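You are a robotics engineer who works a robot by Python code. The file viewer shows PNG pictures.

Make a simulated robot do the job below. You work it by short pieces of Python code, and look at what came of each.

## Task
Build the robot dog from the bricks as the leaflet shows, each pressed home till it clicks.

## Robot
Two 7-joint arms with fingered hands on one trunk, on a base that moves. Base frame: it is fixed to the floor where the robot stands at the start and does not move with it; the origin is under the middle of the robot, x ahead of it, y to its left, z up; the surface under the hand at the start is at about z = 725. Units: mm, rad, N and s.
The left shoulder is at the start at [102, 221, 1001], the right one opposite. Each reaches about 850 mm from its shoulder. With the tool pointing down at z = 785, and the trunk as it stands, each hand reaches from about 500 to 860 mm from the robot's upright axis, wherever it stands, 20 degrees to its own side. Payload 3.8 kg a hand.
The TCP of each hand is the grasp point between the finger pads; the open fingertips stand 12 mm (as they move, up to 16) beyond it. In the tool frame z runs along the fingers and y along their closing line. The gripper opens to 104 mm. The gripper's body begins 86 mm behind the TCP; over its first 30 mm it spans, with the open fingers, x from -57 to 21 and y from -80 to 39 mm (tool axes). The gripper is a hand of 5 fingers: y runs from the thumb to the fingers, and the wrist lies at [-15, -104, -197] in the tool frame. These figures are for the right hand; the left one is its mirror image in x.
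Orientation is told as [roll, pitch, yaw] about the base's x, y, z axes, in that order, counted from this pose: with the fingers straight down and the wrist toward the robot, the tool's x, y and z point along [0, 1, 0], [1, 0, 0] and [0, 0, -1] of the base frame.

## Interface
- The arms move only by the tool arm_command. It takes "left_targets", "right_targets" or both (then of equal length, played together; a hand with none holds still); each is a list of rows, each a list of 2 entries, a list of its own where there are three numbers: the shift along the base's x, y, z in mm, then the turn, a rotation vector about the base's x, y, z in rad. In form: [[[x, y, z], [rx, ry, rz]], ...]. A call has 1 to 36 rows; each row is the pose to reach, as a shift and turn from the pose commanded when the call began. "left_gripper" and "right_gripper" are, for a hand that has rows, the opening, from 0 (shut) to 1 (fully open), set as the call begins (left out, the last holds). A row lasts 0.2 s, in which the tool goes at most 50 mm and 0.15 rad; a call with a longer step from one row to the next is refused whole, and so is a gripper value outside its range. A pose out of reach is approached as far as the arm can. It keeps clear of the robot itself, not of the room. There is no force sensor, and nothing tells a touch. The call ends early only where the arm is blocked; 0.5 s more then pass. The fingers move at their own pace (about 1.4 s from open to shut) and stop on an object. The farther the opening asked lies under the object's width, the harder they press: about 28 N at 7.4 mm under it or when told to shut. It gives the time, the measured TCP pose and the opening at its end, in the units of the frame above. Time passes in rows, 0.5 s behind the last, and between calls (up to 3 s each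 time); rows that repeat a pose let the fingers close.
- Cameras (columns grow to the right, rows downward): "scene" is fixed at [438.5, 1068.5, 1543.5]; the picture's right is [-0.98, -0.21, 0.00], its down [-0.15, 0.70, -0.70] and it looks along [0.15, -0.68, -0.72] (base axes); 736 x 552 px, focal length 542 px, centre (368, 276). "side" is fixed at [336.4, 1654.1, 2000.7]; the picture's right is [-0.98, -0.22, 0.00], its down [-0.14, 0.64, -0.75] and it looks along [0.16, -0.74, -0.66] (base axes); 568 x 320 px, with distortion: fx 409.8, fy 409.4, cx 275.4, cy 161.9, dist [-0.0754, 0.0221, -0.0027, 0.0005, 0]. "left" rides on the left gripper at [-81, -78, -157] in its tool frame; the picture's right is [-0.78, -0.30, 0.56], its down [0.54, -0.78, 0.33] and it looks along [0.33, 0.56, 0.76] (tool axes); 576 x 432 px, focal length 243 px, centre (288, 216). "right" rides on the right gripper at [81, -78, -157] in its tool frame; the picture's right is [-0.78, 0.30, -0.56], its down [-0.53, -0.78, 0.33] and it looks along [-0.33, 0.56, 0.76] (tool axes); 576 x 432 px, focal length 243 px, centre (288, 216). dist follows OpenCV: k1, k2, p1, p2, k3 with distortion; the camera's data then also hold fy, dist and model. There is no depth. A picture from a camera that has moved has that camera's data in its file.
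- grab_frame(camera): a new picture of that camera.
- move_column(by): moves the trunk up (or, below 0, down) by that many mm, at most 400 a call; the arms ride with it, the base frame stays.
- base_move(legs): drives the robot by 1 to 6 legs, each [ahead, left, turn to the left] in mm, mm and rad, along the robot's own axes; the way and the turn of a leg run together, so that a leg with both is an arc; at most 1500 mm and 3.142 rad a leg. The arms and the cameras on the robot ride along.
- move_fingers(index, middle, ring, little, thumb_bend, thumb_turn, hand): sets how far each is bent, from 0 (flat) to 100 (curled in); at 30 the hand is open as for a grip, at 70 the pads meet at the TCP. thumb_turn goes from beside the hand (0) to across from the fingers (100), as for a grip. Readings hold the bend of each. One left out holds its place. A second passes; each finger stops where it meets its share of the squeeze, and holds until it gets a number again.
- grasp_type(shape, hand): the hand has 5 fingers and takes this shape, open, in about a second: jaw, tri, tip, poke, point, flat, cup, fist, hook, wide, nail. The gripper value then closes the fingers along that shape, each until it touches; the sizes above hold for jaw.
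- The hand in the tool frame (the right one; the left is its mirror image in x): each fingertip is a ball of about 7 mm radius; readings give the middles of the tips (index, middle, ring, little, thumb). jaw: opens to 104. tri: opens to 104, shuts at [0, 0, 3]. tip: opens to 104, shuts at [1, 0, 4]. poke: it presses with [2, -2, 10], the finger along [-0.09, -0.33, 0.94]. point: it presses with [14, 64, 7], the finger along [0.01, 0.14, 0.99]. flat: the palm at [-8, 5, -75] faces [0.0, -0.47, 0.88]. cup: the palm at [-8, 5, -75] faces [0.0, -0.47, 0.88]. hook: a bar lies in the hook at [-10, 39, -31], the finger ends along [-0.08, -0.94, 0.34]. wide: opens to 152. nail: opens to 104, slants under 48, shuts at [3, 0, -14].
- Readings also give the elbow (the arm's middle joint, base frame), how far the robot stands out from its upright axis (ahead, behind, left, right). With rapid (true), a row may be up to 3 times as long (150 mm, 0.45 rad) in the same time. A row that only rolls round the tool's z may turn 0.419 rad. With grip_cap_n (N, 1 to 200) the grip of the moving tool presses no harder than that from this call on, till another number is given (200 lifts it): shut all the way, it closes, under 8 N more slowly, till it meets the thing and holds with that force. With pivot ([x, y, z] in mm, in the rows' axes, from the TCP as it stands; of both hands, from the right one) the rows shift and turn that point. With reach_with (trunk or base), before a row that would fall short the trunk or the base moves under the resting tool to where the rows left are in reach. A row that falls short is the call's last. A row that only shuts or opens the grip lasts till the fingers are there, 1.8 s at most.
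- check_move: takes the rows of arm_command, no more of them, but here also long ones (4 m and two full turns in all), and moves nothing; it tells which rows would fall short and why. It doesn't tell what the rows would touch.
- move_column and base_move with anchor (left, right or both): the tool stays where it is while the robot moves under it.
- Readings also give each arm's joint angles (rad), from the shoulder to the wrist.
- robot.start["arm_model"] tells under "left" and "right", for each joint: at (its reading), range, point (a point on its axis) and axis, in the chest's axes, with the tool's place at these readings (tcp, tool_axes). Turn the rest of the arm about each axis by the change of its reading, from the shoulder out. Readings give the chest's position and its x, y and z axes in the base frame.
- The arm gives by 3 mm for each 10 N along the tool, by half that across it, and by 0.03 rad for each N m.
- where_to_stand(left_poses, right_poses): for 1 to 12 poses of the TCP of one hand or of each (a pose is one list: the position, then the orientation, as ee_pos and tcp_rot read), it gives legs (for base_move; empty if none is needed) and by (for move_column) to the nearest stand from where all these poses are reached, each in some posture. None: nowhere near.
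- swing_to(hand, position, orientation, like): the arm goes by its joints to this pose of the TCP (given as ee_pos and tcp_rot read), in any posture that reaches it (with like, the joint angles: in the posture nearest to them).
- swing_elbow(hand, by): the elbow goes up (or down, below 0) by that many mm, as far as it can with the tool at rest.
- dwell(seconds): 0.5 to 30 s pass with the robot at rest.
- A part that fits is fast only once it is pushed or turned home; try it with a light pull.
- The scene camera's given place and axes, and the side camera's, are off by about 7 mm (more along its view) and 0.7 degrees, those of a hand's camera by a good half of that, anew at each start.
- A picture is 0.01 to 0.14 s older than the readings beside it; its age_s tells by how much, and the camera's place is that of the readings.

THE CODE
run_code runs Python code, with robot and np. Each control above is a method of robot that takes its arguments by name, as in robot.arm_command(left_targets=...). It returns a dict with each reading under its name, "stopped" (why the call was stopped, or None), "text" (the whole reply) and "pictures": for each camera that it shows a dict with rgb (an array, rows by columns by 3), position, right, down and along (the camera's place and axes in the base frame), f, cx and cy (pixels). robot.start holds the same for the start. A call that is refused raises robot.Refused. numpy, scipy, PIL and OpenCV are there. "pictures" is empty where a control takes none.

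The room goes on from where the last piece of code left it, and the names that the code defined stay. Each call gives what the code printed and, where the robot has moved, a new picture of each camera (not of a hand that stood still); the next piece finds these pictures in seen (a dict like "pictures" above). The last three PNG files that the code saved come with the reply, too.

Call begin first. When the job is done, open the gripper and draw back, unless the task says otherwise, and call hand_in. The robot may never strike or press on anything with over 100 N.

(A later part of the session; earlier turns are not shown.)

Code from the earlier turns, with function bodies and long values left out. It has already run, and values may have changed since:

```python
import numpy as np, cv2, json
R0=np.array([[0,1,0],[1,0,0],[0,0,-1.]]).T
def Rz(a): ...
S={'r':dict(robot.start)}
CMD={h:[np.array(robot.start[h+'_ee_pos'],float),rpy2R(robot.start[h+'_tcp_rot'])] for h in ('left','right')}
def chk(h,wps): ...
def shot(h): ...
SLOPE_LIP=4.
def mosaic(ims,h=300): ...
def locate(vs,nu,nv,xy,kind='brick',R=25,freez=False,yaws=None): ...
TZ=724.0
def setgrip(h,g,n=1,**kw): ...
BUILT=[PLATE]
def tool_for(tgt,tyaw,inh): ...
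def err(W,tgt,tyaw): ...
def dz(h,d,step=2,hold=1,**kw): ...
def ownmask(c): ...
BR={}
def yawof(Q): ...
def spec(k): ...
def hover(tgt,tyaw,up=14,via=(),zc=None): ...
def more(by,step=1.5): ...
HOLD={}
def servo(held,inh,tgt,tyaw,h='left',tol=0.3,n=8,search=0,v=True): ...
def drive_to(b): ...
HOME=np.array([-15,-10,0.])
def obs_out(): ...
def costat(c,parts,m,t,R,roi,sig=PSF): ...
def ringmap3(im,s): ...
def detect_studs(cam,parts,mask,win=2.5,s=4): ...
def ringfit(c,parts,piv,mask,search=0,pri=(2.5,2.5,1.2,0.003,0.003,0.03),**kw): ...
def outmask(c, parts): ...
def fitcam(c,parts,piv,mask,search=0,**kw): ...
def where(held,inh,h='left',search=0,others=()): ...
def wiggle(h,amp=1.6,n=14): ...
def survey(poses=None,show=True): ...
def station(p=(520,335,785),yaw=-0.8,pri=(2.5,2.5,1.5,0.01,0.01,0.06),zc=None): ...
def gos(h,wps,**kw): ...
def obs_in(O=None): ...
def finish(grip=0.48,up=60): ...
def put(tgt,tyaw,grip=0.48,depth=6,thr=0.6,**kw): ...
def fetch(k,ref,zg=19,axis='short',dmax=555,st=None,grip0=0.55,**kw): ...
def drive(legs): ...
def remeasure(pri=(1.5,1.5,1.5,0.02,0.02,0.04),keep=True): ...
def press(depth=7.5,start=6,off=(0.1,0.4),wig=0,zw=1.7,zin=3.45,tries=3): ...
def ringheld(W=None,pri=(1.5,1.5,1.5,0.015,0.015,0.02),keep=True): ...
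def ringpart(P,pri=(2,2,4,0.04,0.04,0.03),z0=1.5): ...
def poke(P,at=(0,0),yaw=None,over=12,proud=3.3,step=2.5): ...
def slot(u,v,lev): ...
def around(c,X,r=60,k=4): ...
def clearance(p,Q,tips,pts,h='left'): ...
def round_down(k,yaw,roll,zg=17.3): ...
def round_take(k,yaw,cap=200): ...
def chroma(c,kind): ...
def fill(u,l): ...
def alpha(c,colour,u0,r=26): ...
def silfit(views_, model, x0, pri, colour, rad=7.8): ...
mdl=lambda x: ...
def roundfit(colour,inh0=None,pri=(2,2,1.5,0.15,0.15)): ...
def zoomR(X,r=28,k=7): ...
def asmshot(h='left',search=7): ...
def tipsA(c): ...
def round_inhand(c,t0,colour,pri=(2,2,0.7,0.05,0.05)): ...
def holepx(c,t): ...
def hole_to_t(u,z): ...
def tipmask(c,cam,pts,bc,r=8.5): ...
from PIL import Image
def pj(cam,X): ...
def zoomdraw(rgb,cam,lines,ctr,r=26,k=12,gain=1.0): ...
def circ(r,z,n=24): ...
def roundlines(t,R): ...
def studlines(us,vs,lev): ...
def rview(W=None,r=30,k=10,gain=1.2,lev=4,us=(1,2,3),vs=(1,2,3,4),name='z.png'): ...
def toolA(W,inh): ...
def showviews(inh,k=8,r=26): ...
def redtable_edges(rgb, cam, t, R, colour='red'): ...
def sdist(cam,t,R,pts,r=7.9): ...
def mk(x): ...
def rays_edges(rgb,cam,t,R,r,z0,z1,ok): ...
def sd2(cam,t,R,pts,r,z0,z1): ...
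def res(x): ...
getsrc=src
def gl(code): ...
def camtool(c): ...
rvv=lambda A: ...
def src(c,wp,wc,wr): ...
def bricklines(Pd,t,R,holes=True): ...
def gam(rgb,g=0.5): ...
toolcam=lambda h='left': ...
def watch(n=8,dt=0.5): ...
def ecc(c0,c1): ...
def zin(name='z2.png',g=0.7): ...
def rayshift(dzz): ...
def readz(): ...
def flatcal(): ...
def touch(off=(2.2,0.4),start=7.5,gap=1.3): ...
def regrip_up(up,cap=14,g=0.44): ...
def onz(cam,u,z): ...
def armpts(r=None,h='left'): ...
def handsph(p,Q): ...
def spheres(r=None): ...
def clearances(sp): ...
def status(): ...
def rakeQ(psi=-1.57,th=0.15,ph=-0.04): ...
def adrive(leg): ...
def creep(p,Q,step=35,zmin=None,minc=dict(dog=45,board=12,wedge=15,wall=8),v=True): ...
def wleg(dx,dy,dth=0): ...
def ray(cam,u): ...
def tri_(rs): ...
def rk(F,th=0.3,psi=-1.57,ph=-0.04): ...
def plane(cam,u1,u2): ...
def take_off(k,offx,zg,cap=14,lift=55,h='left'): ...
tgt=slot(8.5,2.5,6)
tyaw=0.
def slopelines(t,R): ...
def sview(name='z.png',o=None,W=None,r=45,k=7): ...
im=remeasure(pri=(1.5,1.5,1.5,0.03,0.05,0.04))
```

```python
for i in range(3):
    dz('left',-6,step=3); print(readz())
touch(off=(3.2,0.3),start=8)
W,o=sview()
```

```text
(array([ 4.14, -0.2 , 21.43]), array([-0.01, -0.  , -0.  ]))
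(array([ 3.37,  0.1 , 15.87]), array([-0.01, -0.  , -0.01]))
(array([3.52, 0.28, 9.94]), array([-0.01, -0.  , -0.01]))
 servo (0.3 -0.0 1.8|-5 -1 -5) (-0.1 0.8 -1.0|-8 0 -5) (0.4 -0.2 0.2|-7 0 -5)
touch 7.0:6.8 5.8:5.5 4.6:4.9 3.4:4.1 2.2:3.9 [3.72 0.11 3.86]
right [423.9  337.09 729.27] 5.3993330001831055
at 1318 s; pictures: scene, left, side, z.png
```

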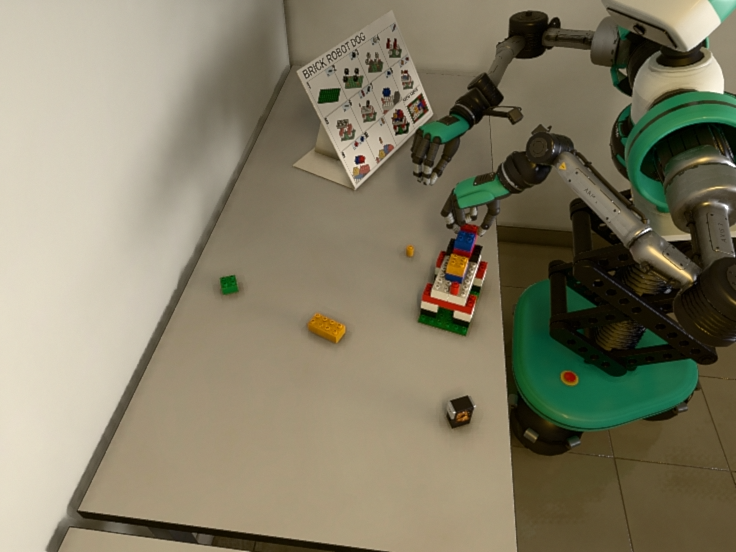

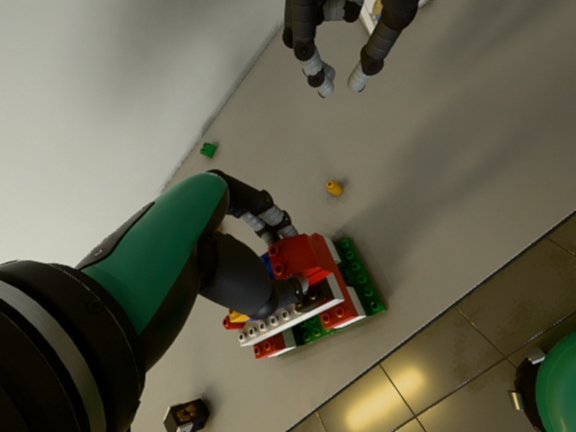

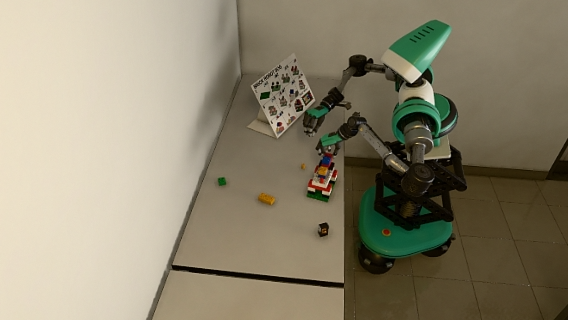

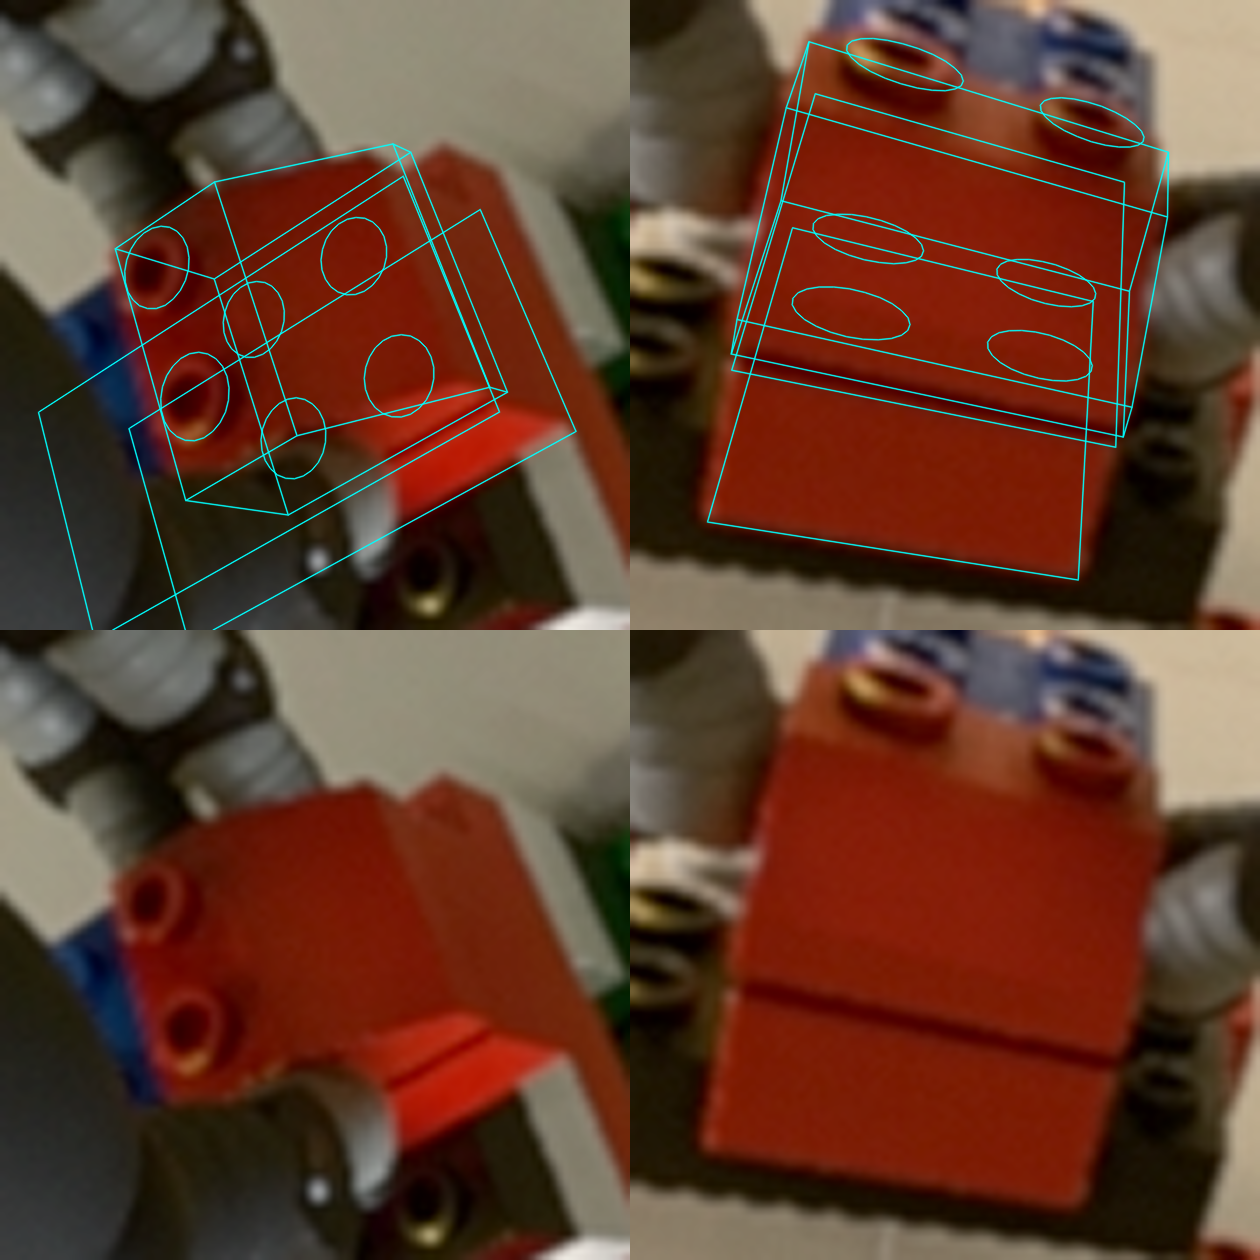

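```python
d,rv=readz(); dz('left',d[2]-HOLD['z']-0.2); setgrip('left',0.44,3)
HOLD['inh']=(np.array([-3.8,-1.0,14.0]),np.array(HOLD['held']['FL'],float))
pt,Qt=tool_for(tgt+[2.6,0,3.85],0.,HOLD['inh'])
gos('left',[(pt+[0,0,0.7],Qt)],hold=2)
W=where(HOLD['held'],HOLD['inh']); print(err(W,tgt,tyaw))
keep_=HOLD['inh']; d=flatcal()
W,o=sview()
```

```text
(array([ 1.54, -0.79,  4.71]), array([0.  , 0.  , 0.01]))
too few rings
flatcal [ 1.07 -0.31  3.83] [-0.  0.  6.] [-3.33 -0.52 14.9 ]
right [423.8  337.1  729.05] 5.698311805725098
at 1322 s; pictures: scene, left, side, z.png
```

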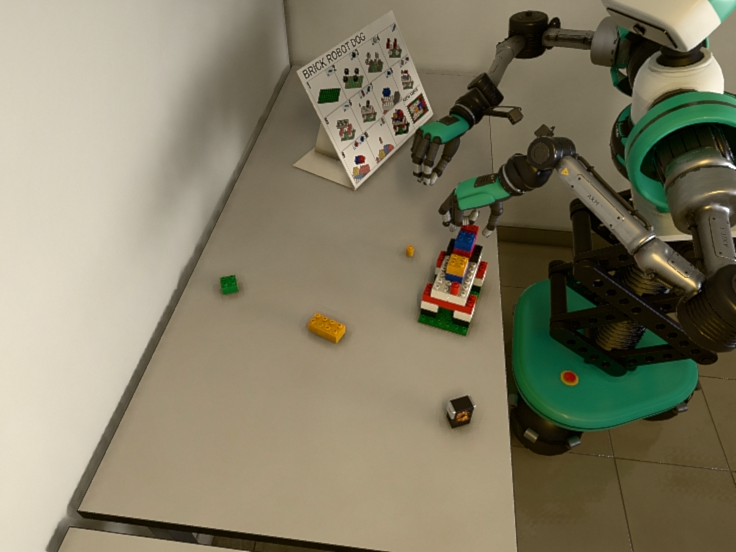

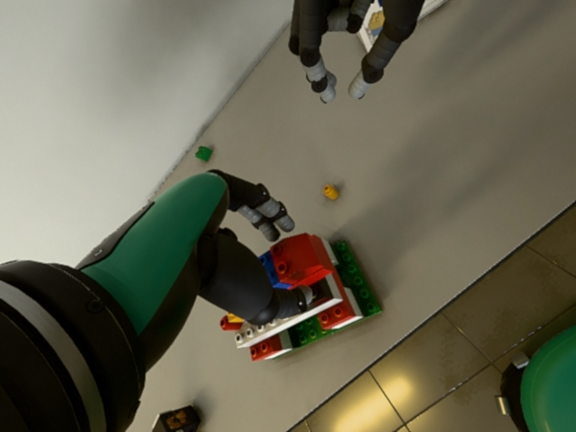

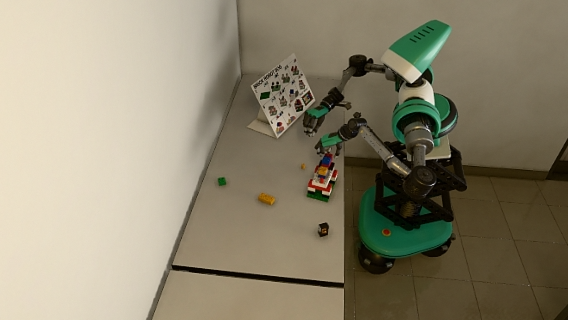

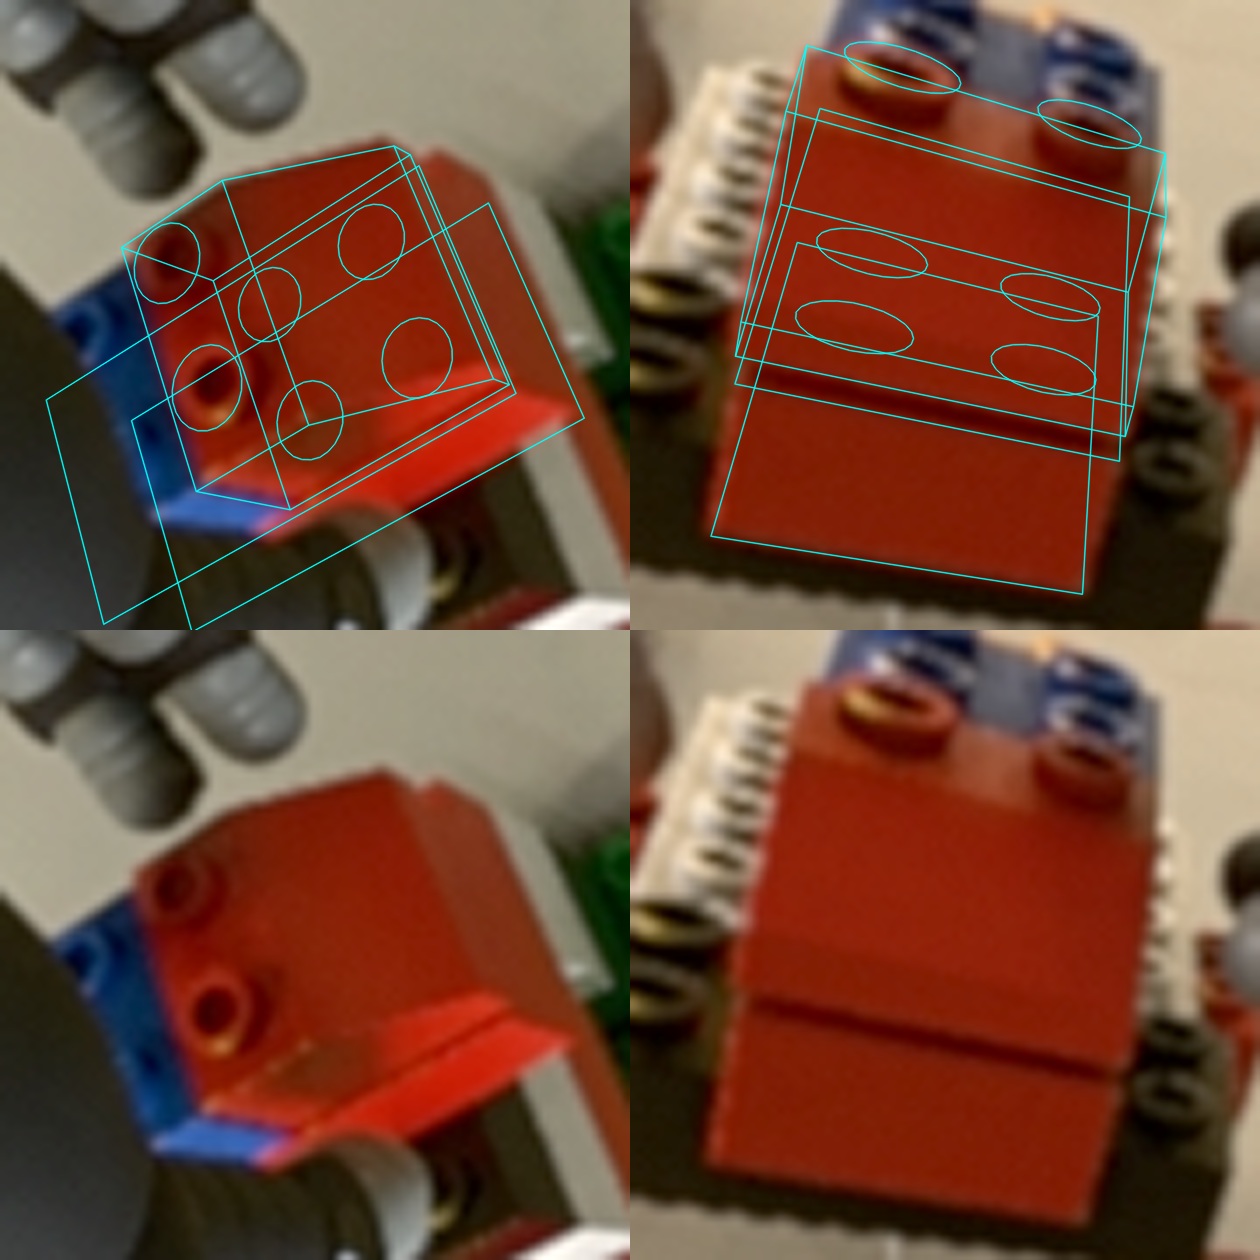

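```python
r=setgrip('left',0.0,4,grip_cap_n=14); print(r['left_width'],r['left_fingertips'])
z=readz()[0][2]
for i in range(4):
    dz('left',-1.0); z-=1.0; d,rv=readz(); print(round(z,1),d)
    if d[2]-z>1.1: break
HOLD['z']=z
HOLD['inh']=(np.array([-4.5,-1.2,HOLD['inh'][0][2]+d[2]-3.85]),HOLD['inh'][1])
flatcal()
im=remeasure(pri=(1.5,1.5,0.05,0.002,0.002,0.04))
Image.fromarray(im).save('z2.png')
W,o=sview(); print(err(W,tgt,tyaw))
```

```text
24.7 [[-8.8, 18.2, 4.5], [9.3, 18.9, 4.0], [25.4, -7.4, -62.6], [35.3, -8.4, -66.1], [1.1, -23.3, 3.2]]
1.9 [0.83 0.28 2.91]
0.9 [0.96 0.28 2.86]
too few rings
flatcal [ 2.19 -0.42  3.91] [-0. -0.  6.] [-4.52 -1.22 13.87]
brick-target [ 2.33 -1.93  3.91] rot mrad [  2.  -1. -29.] sd [0.1  0.04 0.04] dx [ 0.16 -1.53 -0.01] e [3.7, 4.8, 0.1, 4.5] asm [[0.0, -0.0, 0.2, 0], [0.3, 0.9, -1.4, 3]]
inh [-4.52 -1.22 13.87] -> [-4.68 -2.73 13.87]
right [423.77 336.59 729.8 ] 5.087677001953125
(array([ 2.35, -1.93,  3.92]), array([ 0.  , -0.  , -0.03]))
at 1325 s; pictures: scene, left, side, z2.png, z.png
```

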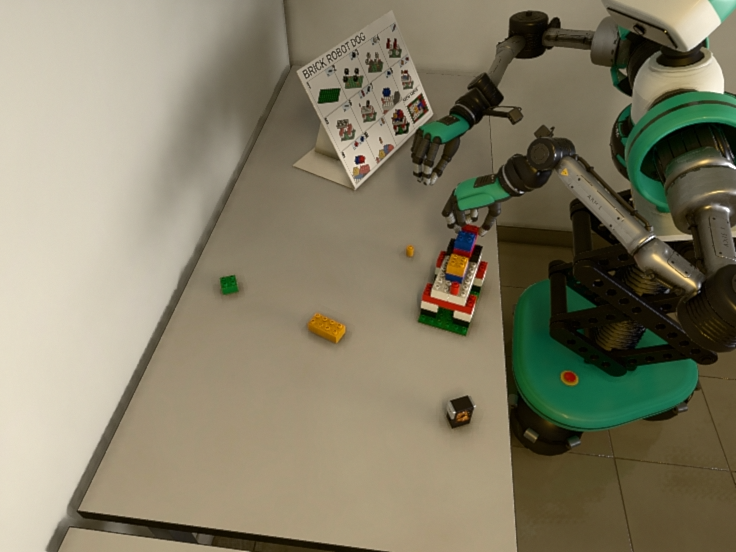

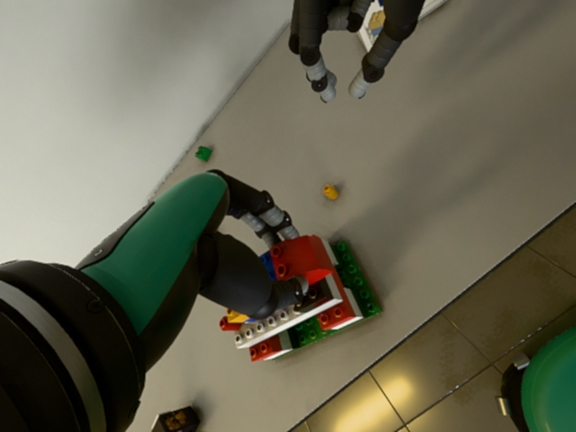

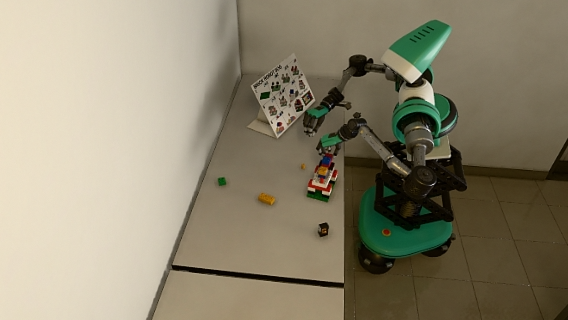

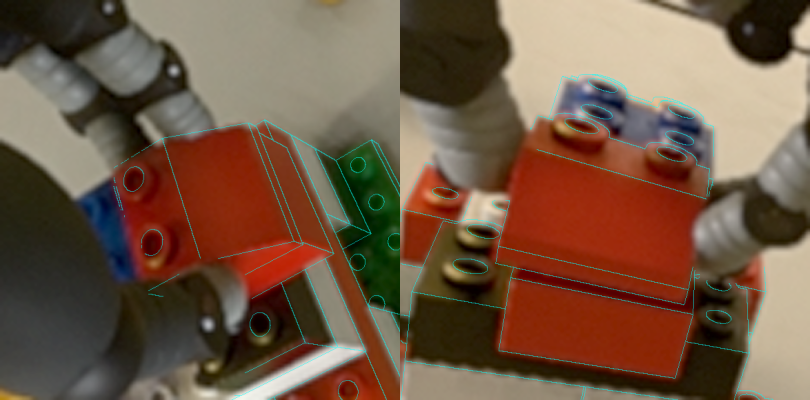

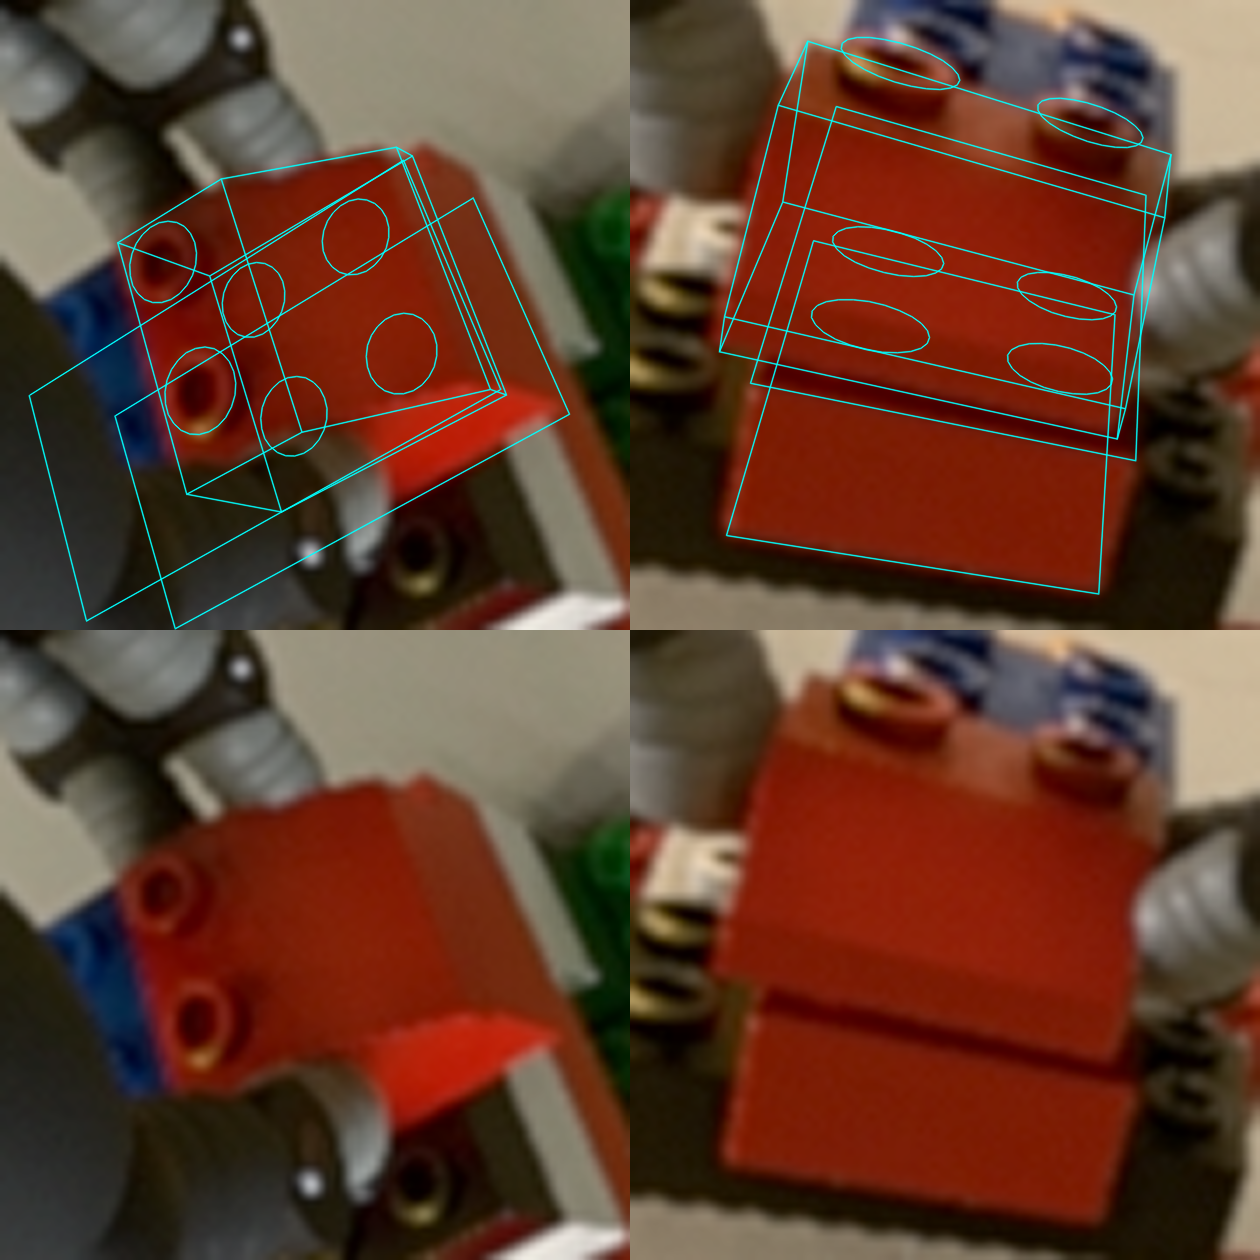

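```python
dz('left',5.5,step=3); HOLD['low']=False
W=servo(HOLD['held'],HOLD['inh'],tgt+[1.6,0.35,7.5],tyaw,tol=0.5,n=4)
d=press(depth=0,off=(0.4,0.35))
W,o=sview(); print(err(W,tgt,tyaw))
```

```text
servo (1.6 -1.8 0.5|0 0 -29) (-0.7 0.4 -0.8|0 -1 -10) (-0.6 0.1 -0.6|0 -1 -10)
 servo (-0.1 -0.4 1.3|0 -1 2) (-0.0 -0.1 -0.0|0 -1 0)
cmd:actual 3.8:3.7 1.7:2.7 | last [0.23 0.58 2.66] [ 1. -1.  2.]
cmd:actual 0.0:2.1 | last [0.14 0.68 2.15] [ 1. -1.  3.]
right [423.91 337.15 729.24] 4.7074480056762695
(array([0.13, 0.69, 2.12]), array([ 0., -0.,  0.]))
at 1331 s; pictures: scene, side, z.png
```

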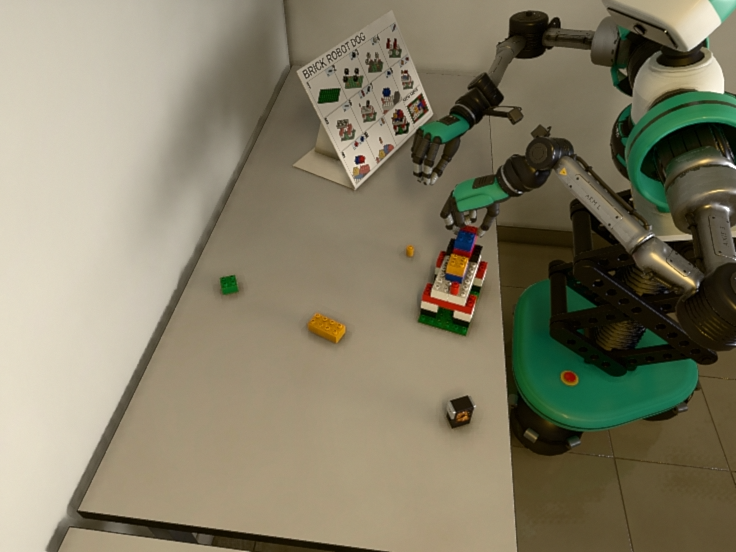

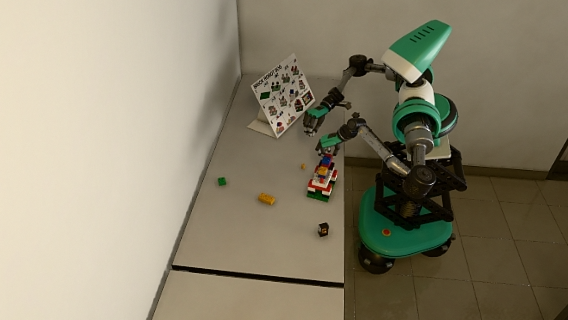

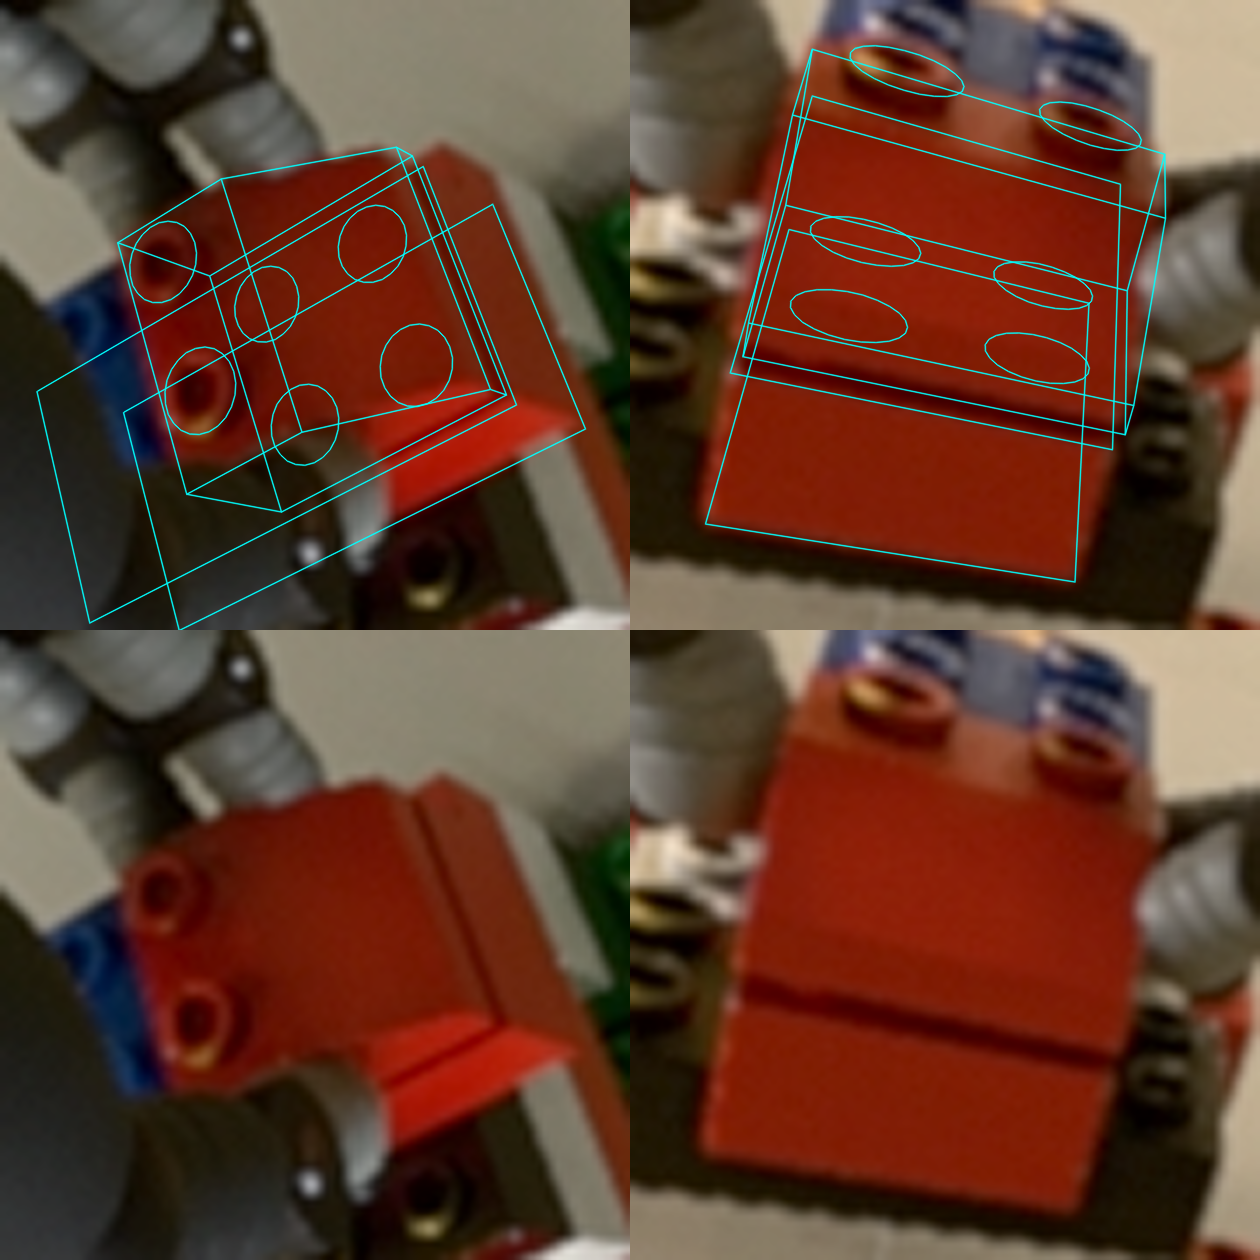

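```python
r=setgrip('left',0.0,2,grip_cap_n=22)
d=more(7.5)
W,o=sview(); print(err(W,tgt,tyaw))
```

```text
cmd:actual -1.5:1.7 -3.0:1.2 -4.5:-0.7 -6.0:-1.7 -7.5:-2.3 | last [ 0.41  0.88 -2.26] [ 5. -0.  4.]
right [424.42 337.02 729.74] 4.134146690368652
(array([ 0.41,  0.87, -2.22]), array([ 0., -0.,  0.]))
at 1334 s; pictures: scene, left, side, z.png
```

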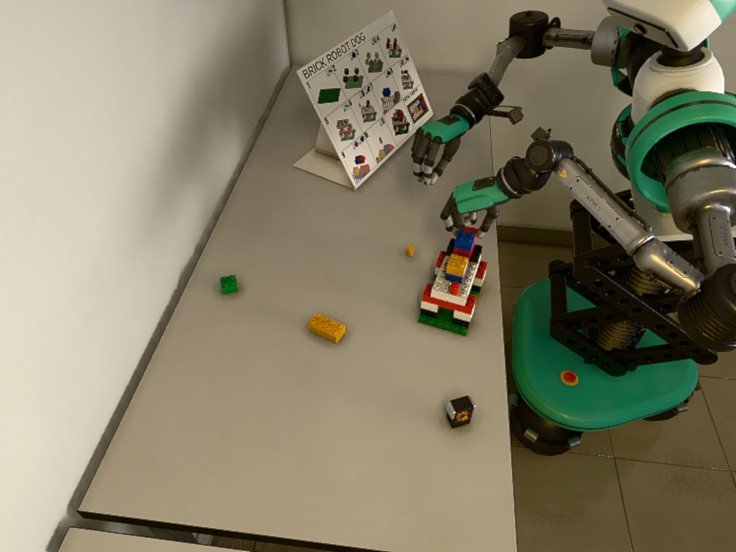

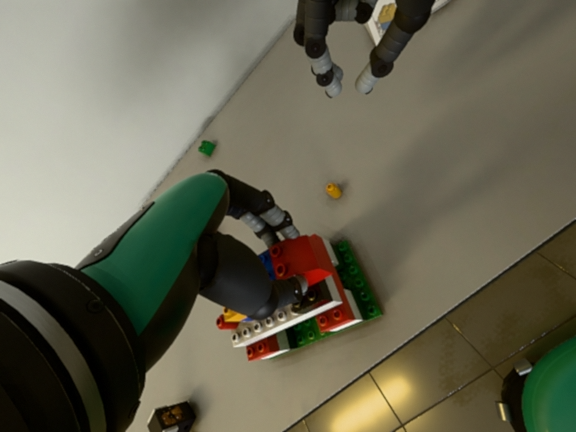

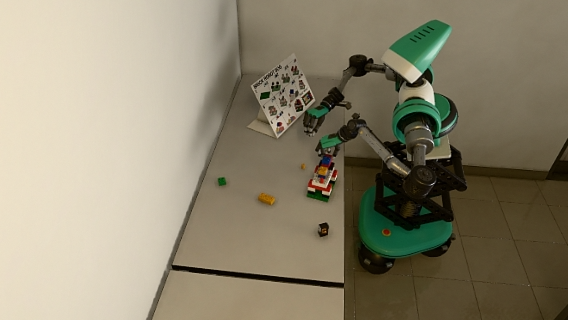

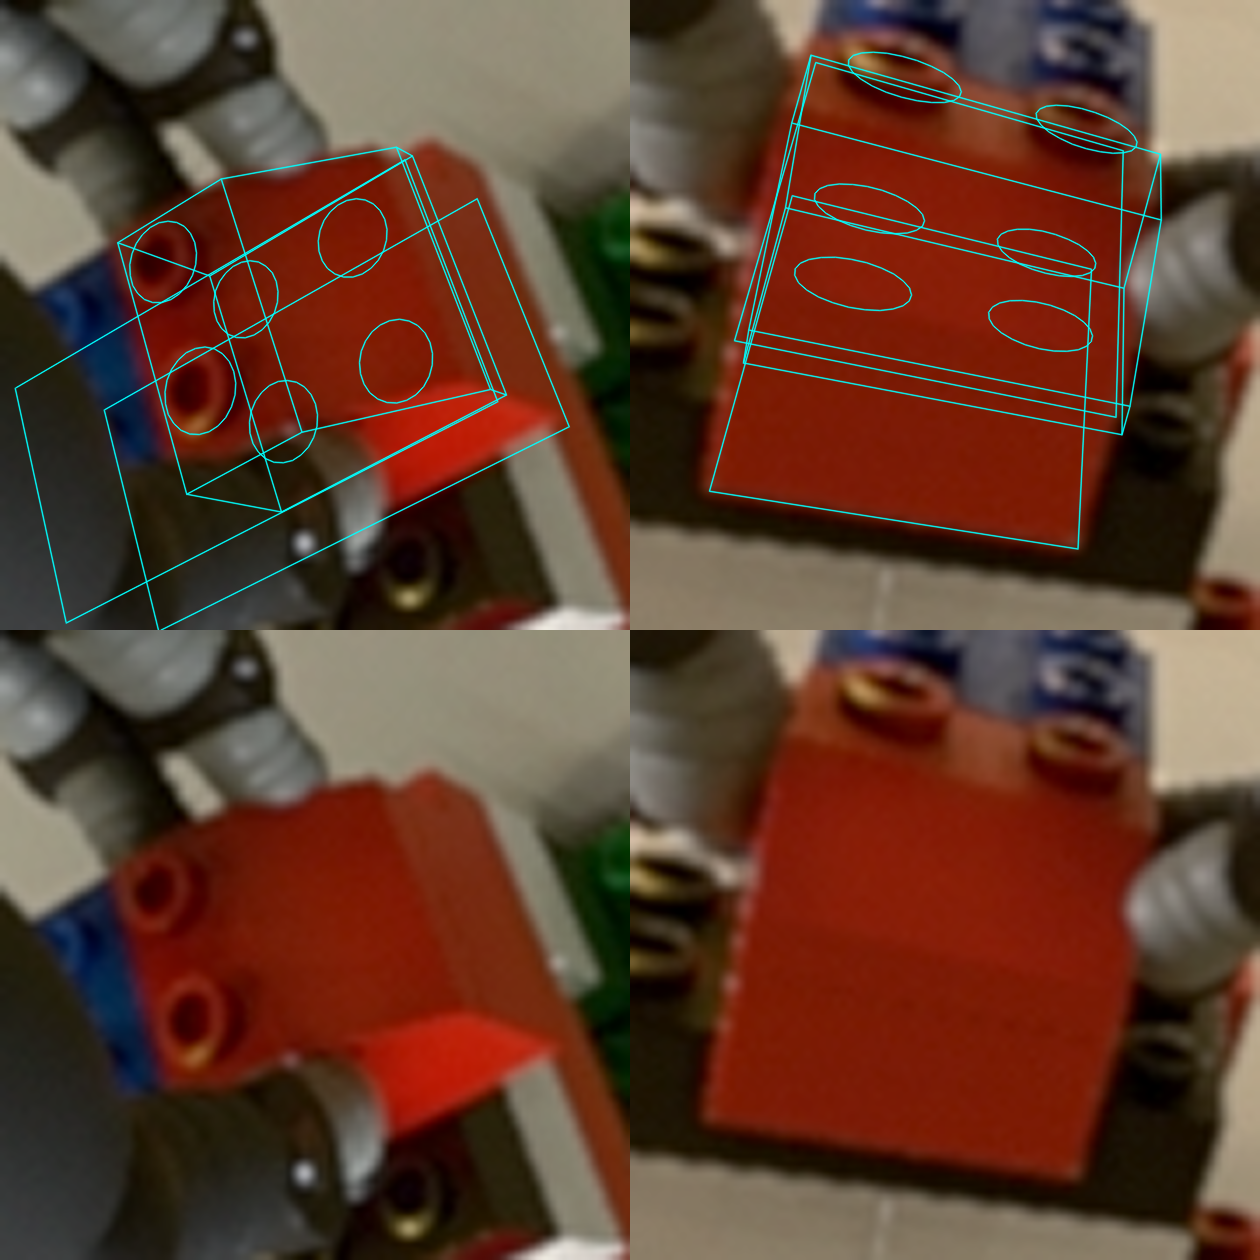

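```python
im=finish(0.46,60); Image.fromarray(im).save('z.png')
obs_out()
creep([530,235,900],Rz(-0.14)@R0,step=45,v=False); status()
print({k_:v_ for k_,v_ in BR['yel1'].items() if k_ in('xy','yaw')}, spec('yel1'))
print(getsrc('round_down'))
```

```text
placed: off [ 0.34  0.22 -0.82] rot [ -2. -23.  -5.] sd [0.21 0.1  0.07] e [0.2, 6.3] ASM [423.22 334.87] -1.717 [[0.0, 0.0, 0.8], [1.2, 2.1, -1.8]]
elbow [ 178.  475. 1110.] wrist [ 429.  263. 1097.] tcp [529.3 235.3 898.3] {'board': (301, 'knuckle'), 'wedge': (379, 'knuckle'), 'dog': (114, 'palm'), 'wall': (408, 'knuckle')} [-0.41  1.96  0.84  2.1   1.42 -1.01  0.8 ]
{'xy': array([529.74, 224.73]), 'yaw': np.float64(-0.008823981339966905)} (1, 1, 'round')
None
at 1345 s; pictures: scene, right, left, side, z.png
```

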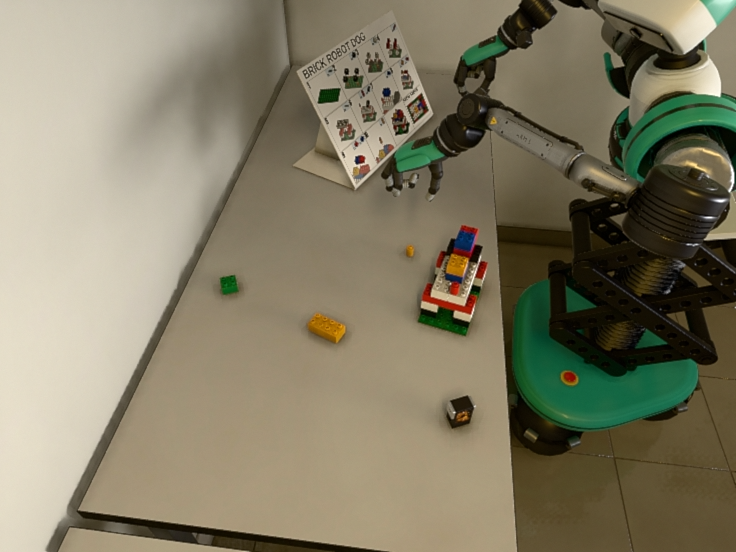

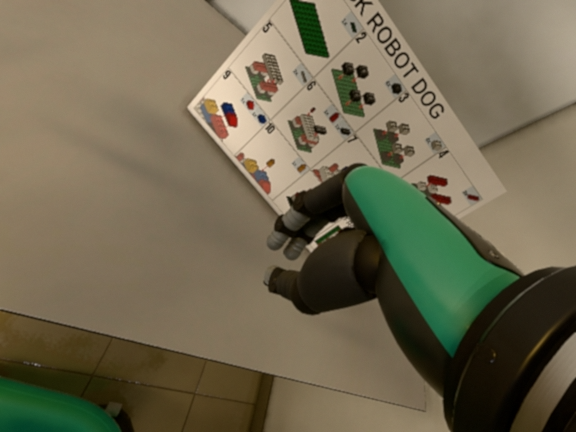

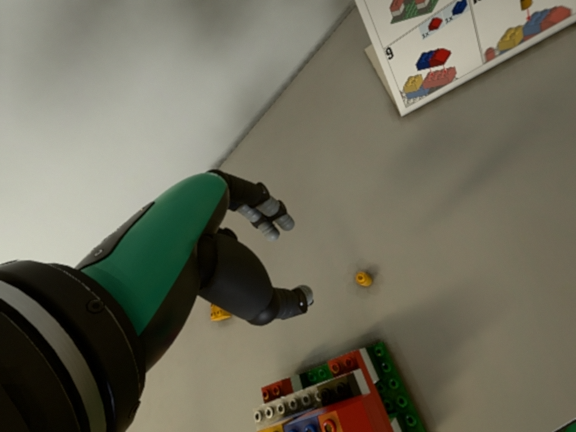

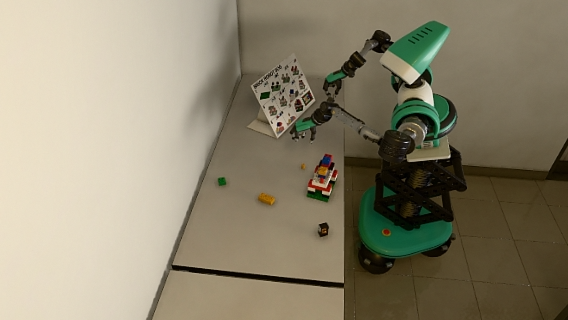

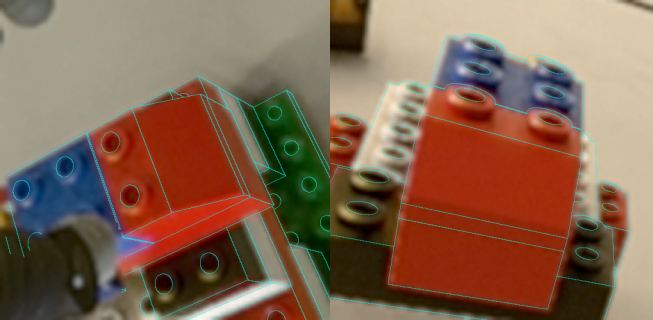

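```python
for ps in (0.4,0.6,0.8,1.0,1.2):
    Q_=Rz(ps)@R0; print(ps,clearances(handsph(np.array([530,225,740.]),Q_)),chk('left',[([530,225,860],Q_),([530,225,740],Q_)])[:60])
```

```text
0.4 {'board': (237, 'knuckle'), 'wedge': (327, 'cam'), 'dog': (14, 'flange'), 'wall': (409, 'knuckle')} every row is in reach
left fingertips at the last pose, as n
0.6 {'board': (234, 'cam'), 'wedge': (305, 'cam'), 'dog': (25, 'palm'), 'wall': (410, 'knuckle')} every row is in reach
left fingertips at the last pose, as n
0.8 {'board': (215, 'cam'), 'wedge': (287, 'cam'), 'dog': (30, 'palm'), 'wall': (412, 'knuckle')} every row is in reach
left fingertips at the last pose, as n
1.0 {'board': (197, 'cam'), 'wedge': (271, 'cam'), 'dog': (32, 'little'), 'wall': (413, 'cam')} every row is in reach
left fingertips at the last pose, as n
1.2 {'board': (183, 'cam'), 'wedge': (260, 'cam'), 'dog': (24, 'little'), 'wall': (391, 'cam')} every row is in reach
left fingertips at the last pose, as n
at 1345 s; pictures: scene, side
```

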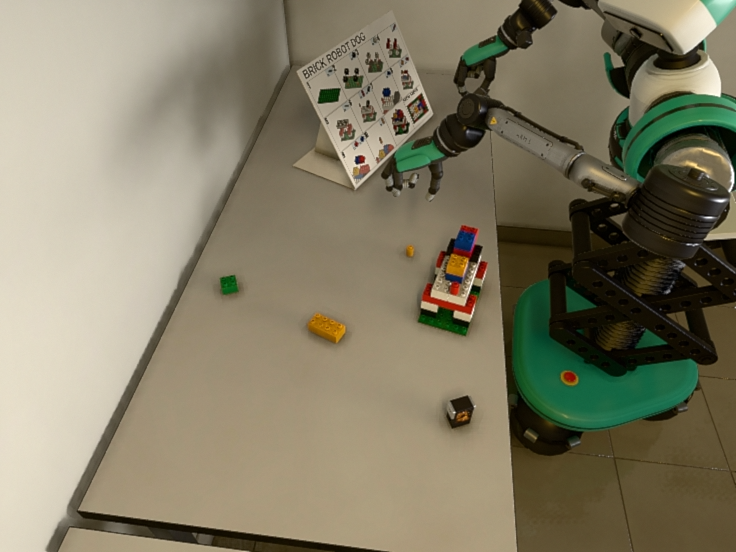

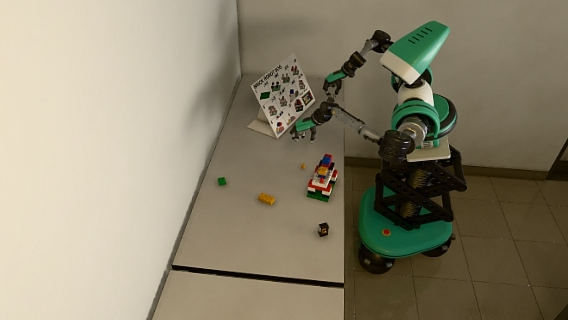

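```python
setgrip('left',0.34,2)
creep([532,222,890],Rz(0.85)@R0,step=40,v=False); status()
creep([530,225,785],Rz(0.85)@R0,step=27,minc=dict(dog=20,board=50,wedge=50,wall=50))
c1=ownmask(shot('left'))
x,sd,m,e=locate([c1],1,1,BR['yel1']['xy'],'round',R=8); print(x,sd,e)
Image.fromarray(mosaic([m],400)).save('z.png')
```

```text
elbow [ 251.  401. 1170.] wrist [ 452.  154. 1087.] tcp [533.3 220.7 889.4] {'board': (279, 'cam'), 'wedge': (316, 'cam'), 'dog': (103, 'little'), 'wall': (410, 'knuckle')} [-0.48  2.38  0.87  2.01  1.41 -1.48  1.94]
elbow [ 257.  400. 1163.] wrist [ 452.  155. 1060.] tcp [532.  224.  863.5] {'board': (268, 'cam'), 'wedge': (312, 'cam'), 'dog': (85, 'little'), 'wall': (411, 'knuckle')} [-0.52  2.38  0.83  2.03  1.36 -1.44  2.  ]
elbow [ 265.  397. 1156.] wrist [ 450.  154. 1034.] tcp [529.8 222.1 837.5] {'board': (257, 'cam'), 'wedge': (306, 'cam'), 'dog': (69, 'palm'), 'wall': (413, 'knuckle')} [-0.56  2.39  0.8   2.04  1.32 -1.41  2.05]
elbow [ 272.  399. 1141.] wrist [ 450.  155. 1010.] tcp [530.1 224.1 812.4] {'board': (245, 'cam'), 'wedge': (301, 'cam'), 'dog': (53, 'palm'), 'wall': (413, 'knuckle')} [-0.66  2.38  0.82  2.03  1.24 -1.4   2.08]
elbow [ 281.  397. 1133.] wrist [449. 156. 985.] tcp [530.8 224.6 785.6] {'board': (232, 'cam'), 'wedge': (293, 'cam'), 'dog': (41, 'palm'), 'wall': (412, 'knuckle')} [-0.71  2.4   0.8   2.03  1.19 -1.36  2.12]
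[529.27 224.99  -0.1  724.   743.2 ] [0.09 0.1  0.13 0.   0.  ] [4.9]
at 1355 s; pictures: scene, left, side, z.png
```

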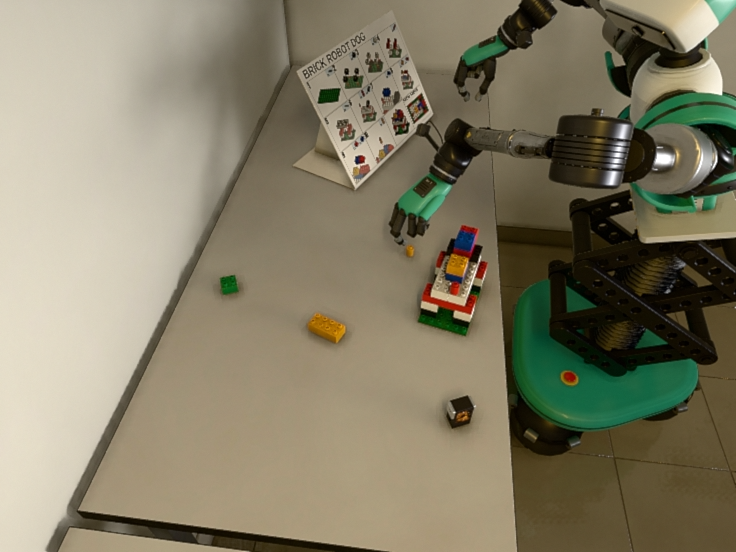

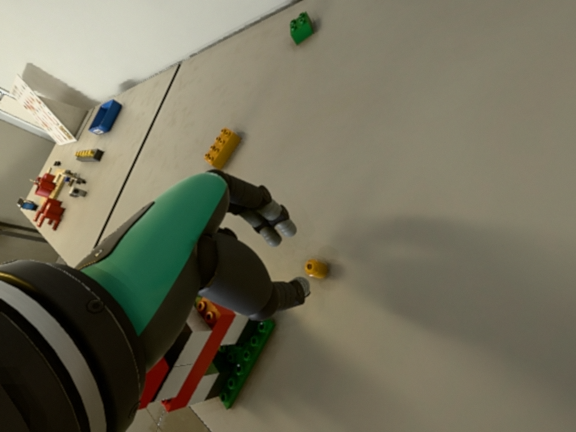

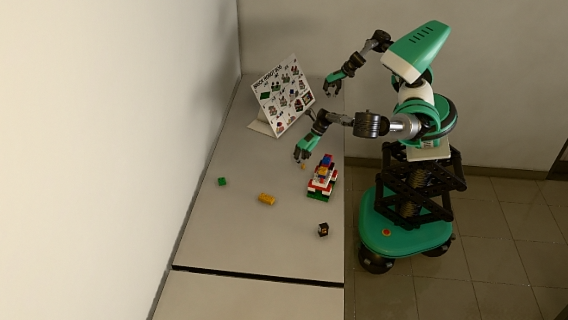

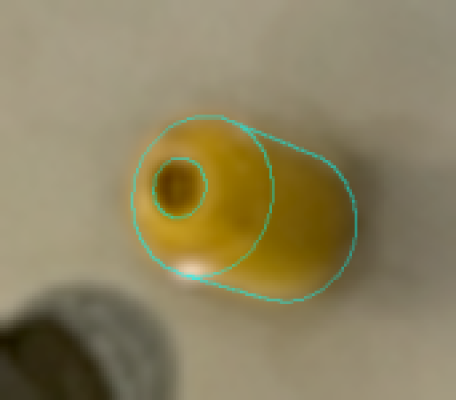

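```python
BR['yel1']['xy']=x[:2].copy(); Q_=Rz(0.85)@R0
xy_=x[:2]+(Q_@[0,0.8,0])[:2]
creep([*xy_,762],Q_,step=25,minc=dict(dog=18,board=50,wedge=50,wall=50))
gos('left',[([*xy_,TZ+18.5],Q_)],step=7,hold=2); status()
for it in range(3):
    c1=ownmask(shot('left')); x,sd,m,e=locate([c1],1,1,BR['yel1']['xy'],'round',R=4); p_,Qt=c1['tp']
    tb=Qt.T@(np.array([x[0],x[1],TZ])-p_); print(tb,e)
    dv=tb-[0,-0.8,18.0]
    if np.abs(dv).max()<0.7 or it==2 or np.abs(dv).max()>4: break
    gos('left',[(CMD['left'][0]+Qt@dv*0.7,Q_)],hold=1)
Image.fromarray(mosaic([m],400)).save('z.png'); print(S['r']['left_fingertips'])
```

```text
elbow [ 288.  393. 1124.] wrist [450. 157. 961.] tcp [529.4 225.9 762. ] {'board': (221, 'cam'), 'wedge': (288, 'cam'), 'dog': (34, 'palm'), 'wall': (413, 'knuckle')} [-0.76  2.41  0.77  2.01  1.15 -1.34  2.17]
elbow [ 295.  389. 1116.] wrist [450. 157. 940.] tcp [531.1 226.1 741.5] {'board': (210, 'cam'), 'wedge': (282, 'cam'), 'dog': (32, 'palm'), 'wall': (412, 'knuckle')} [-0.8   2.43  0.76  2.    1.11 -1.31  2.2 ]
[ 0.87 -1.95 18.12] [4.4]
[ 0.15 -0.37 18.35] [4.0]
[[-8.2, 24.1, 3.5], [9.2, 25.1, 4.3], [24.9, -6.8, -55.8], [36.6, -8.7, -61.2], [-0.2, -25.6, 2.0]]
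at 1358 s; pictures: scene, left, side, z.png
```

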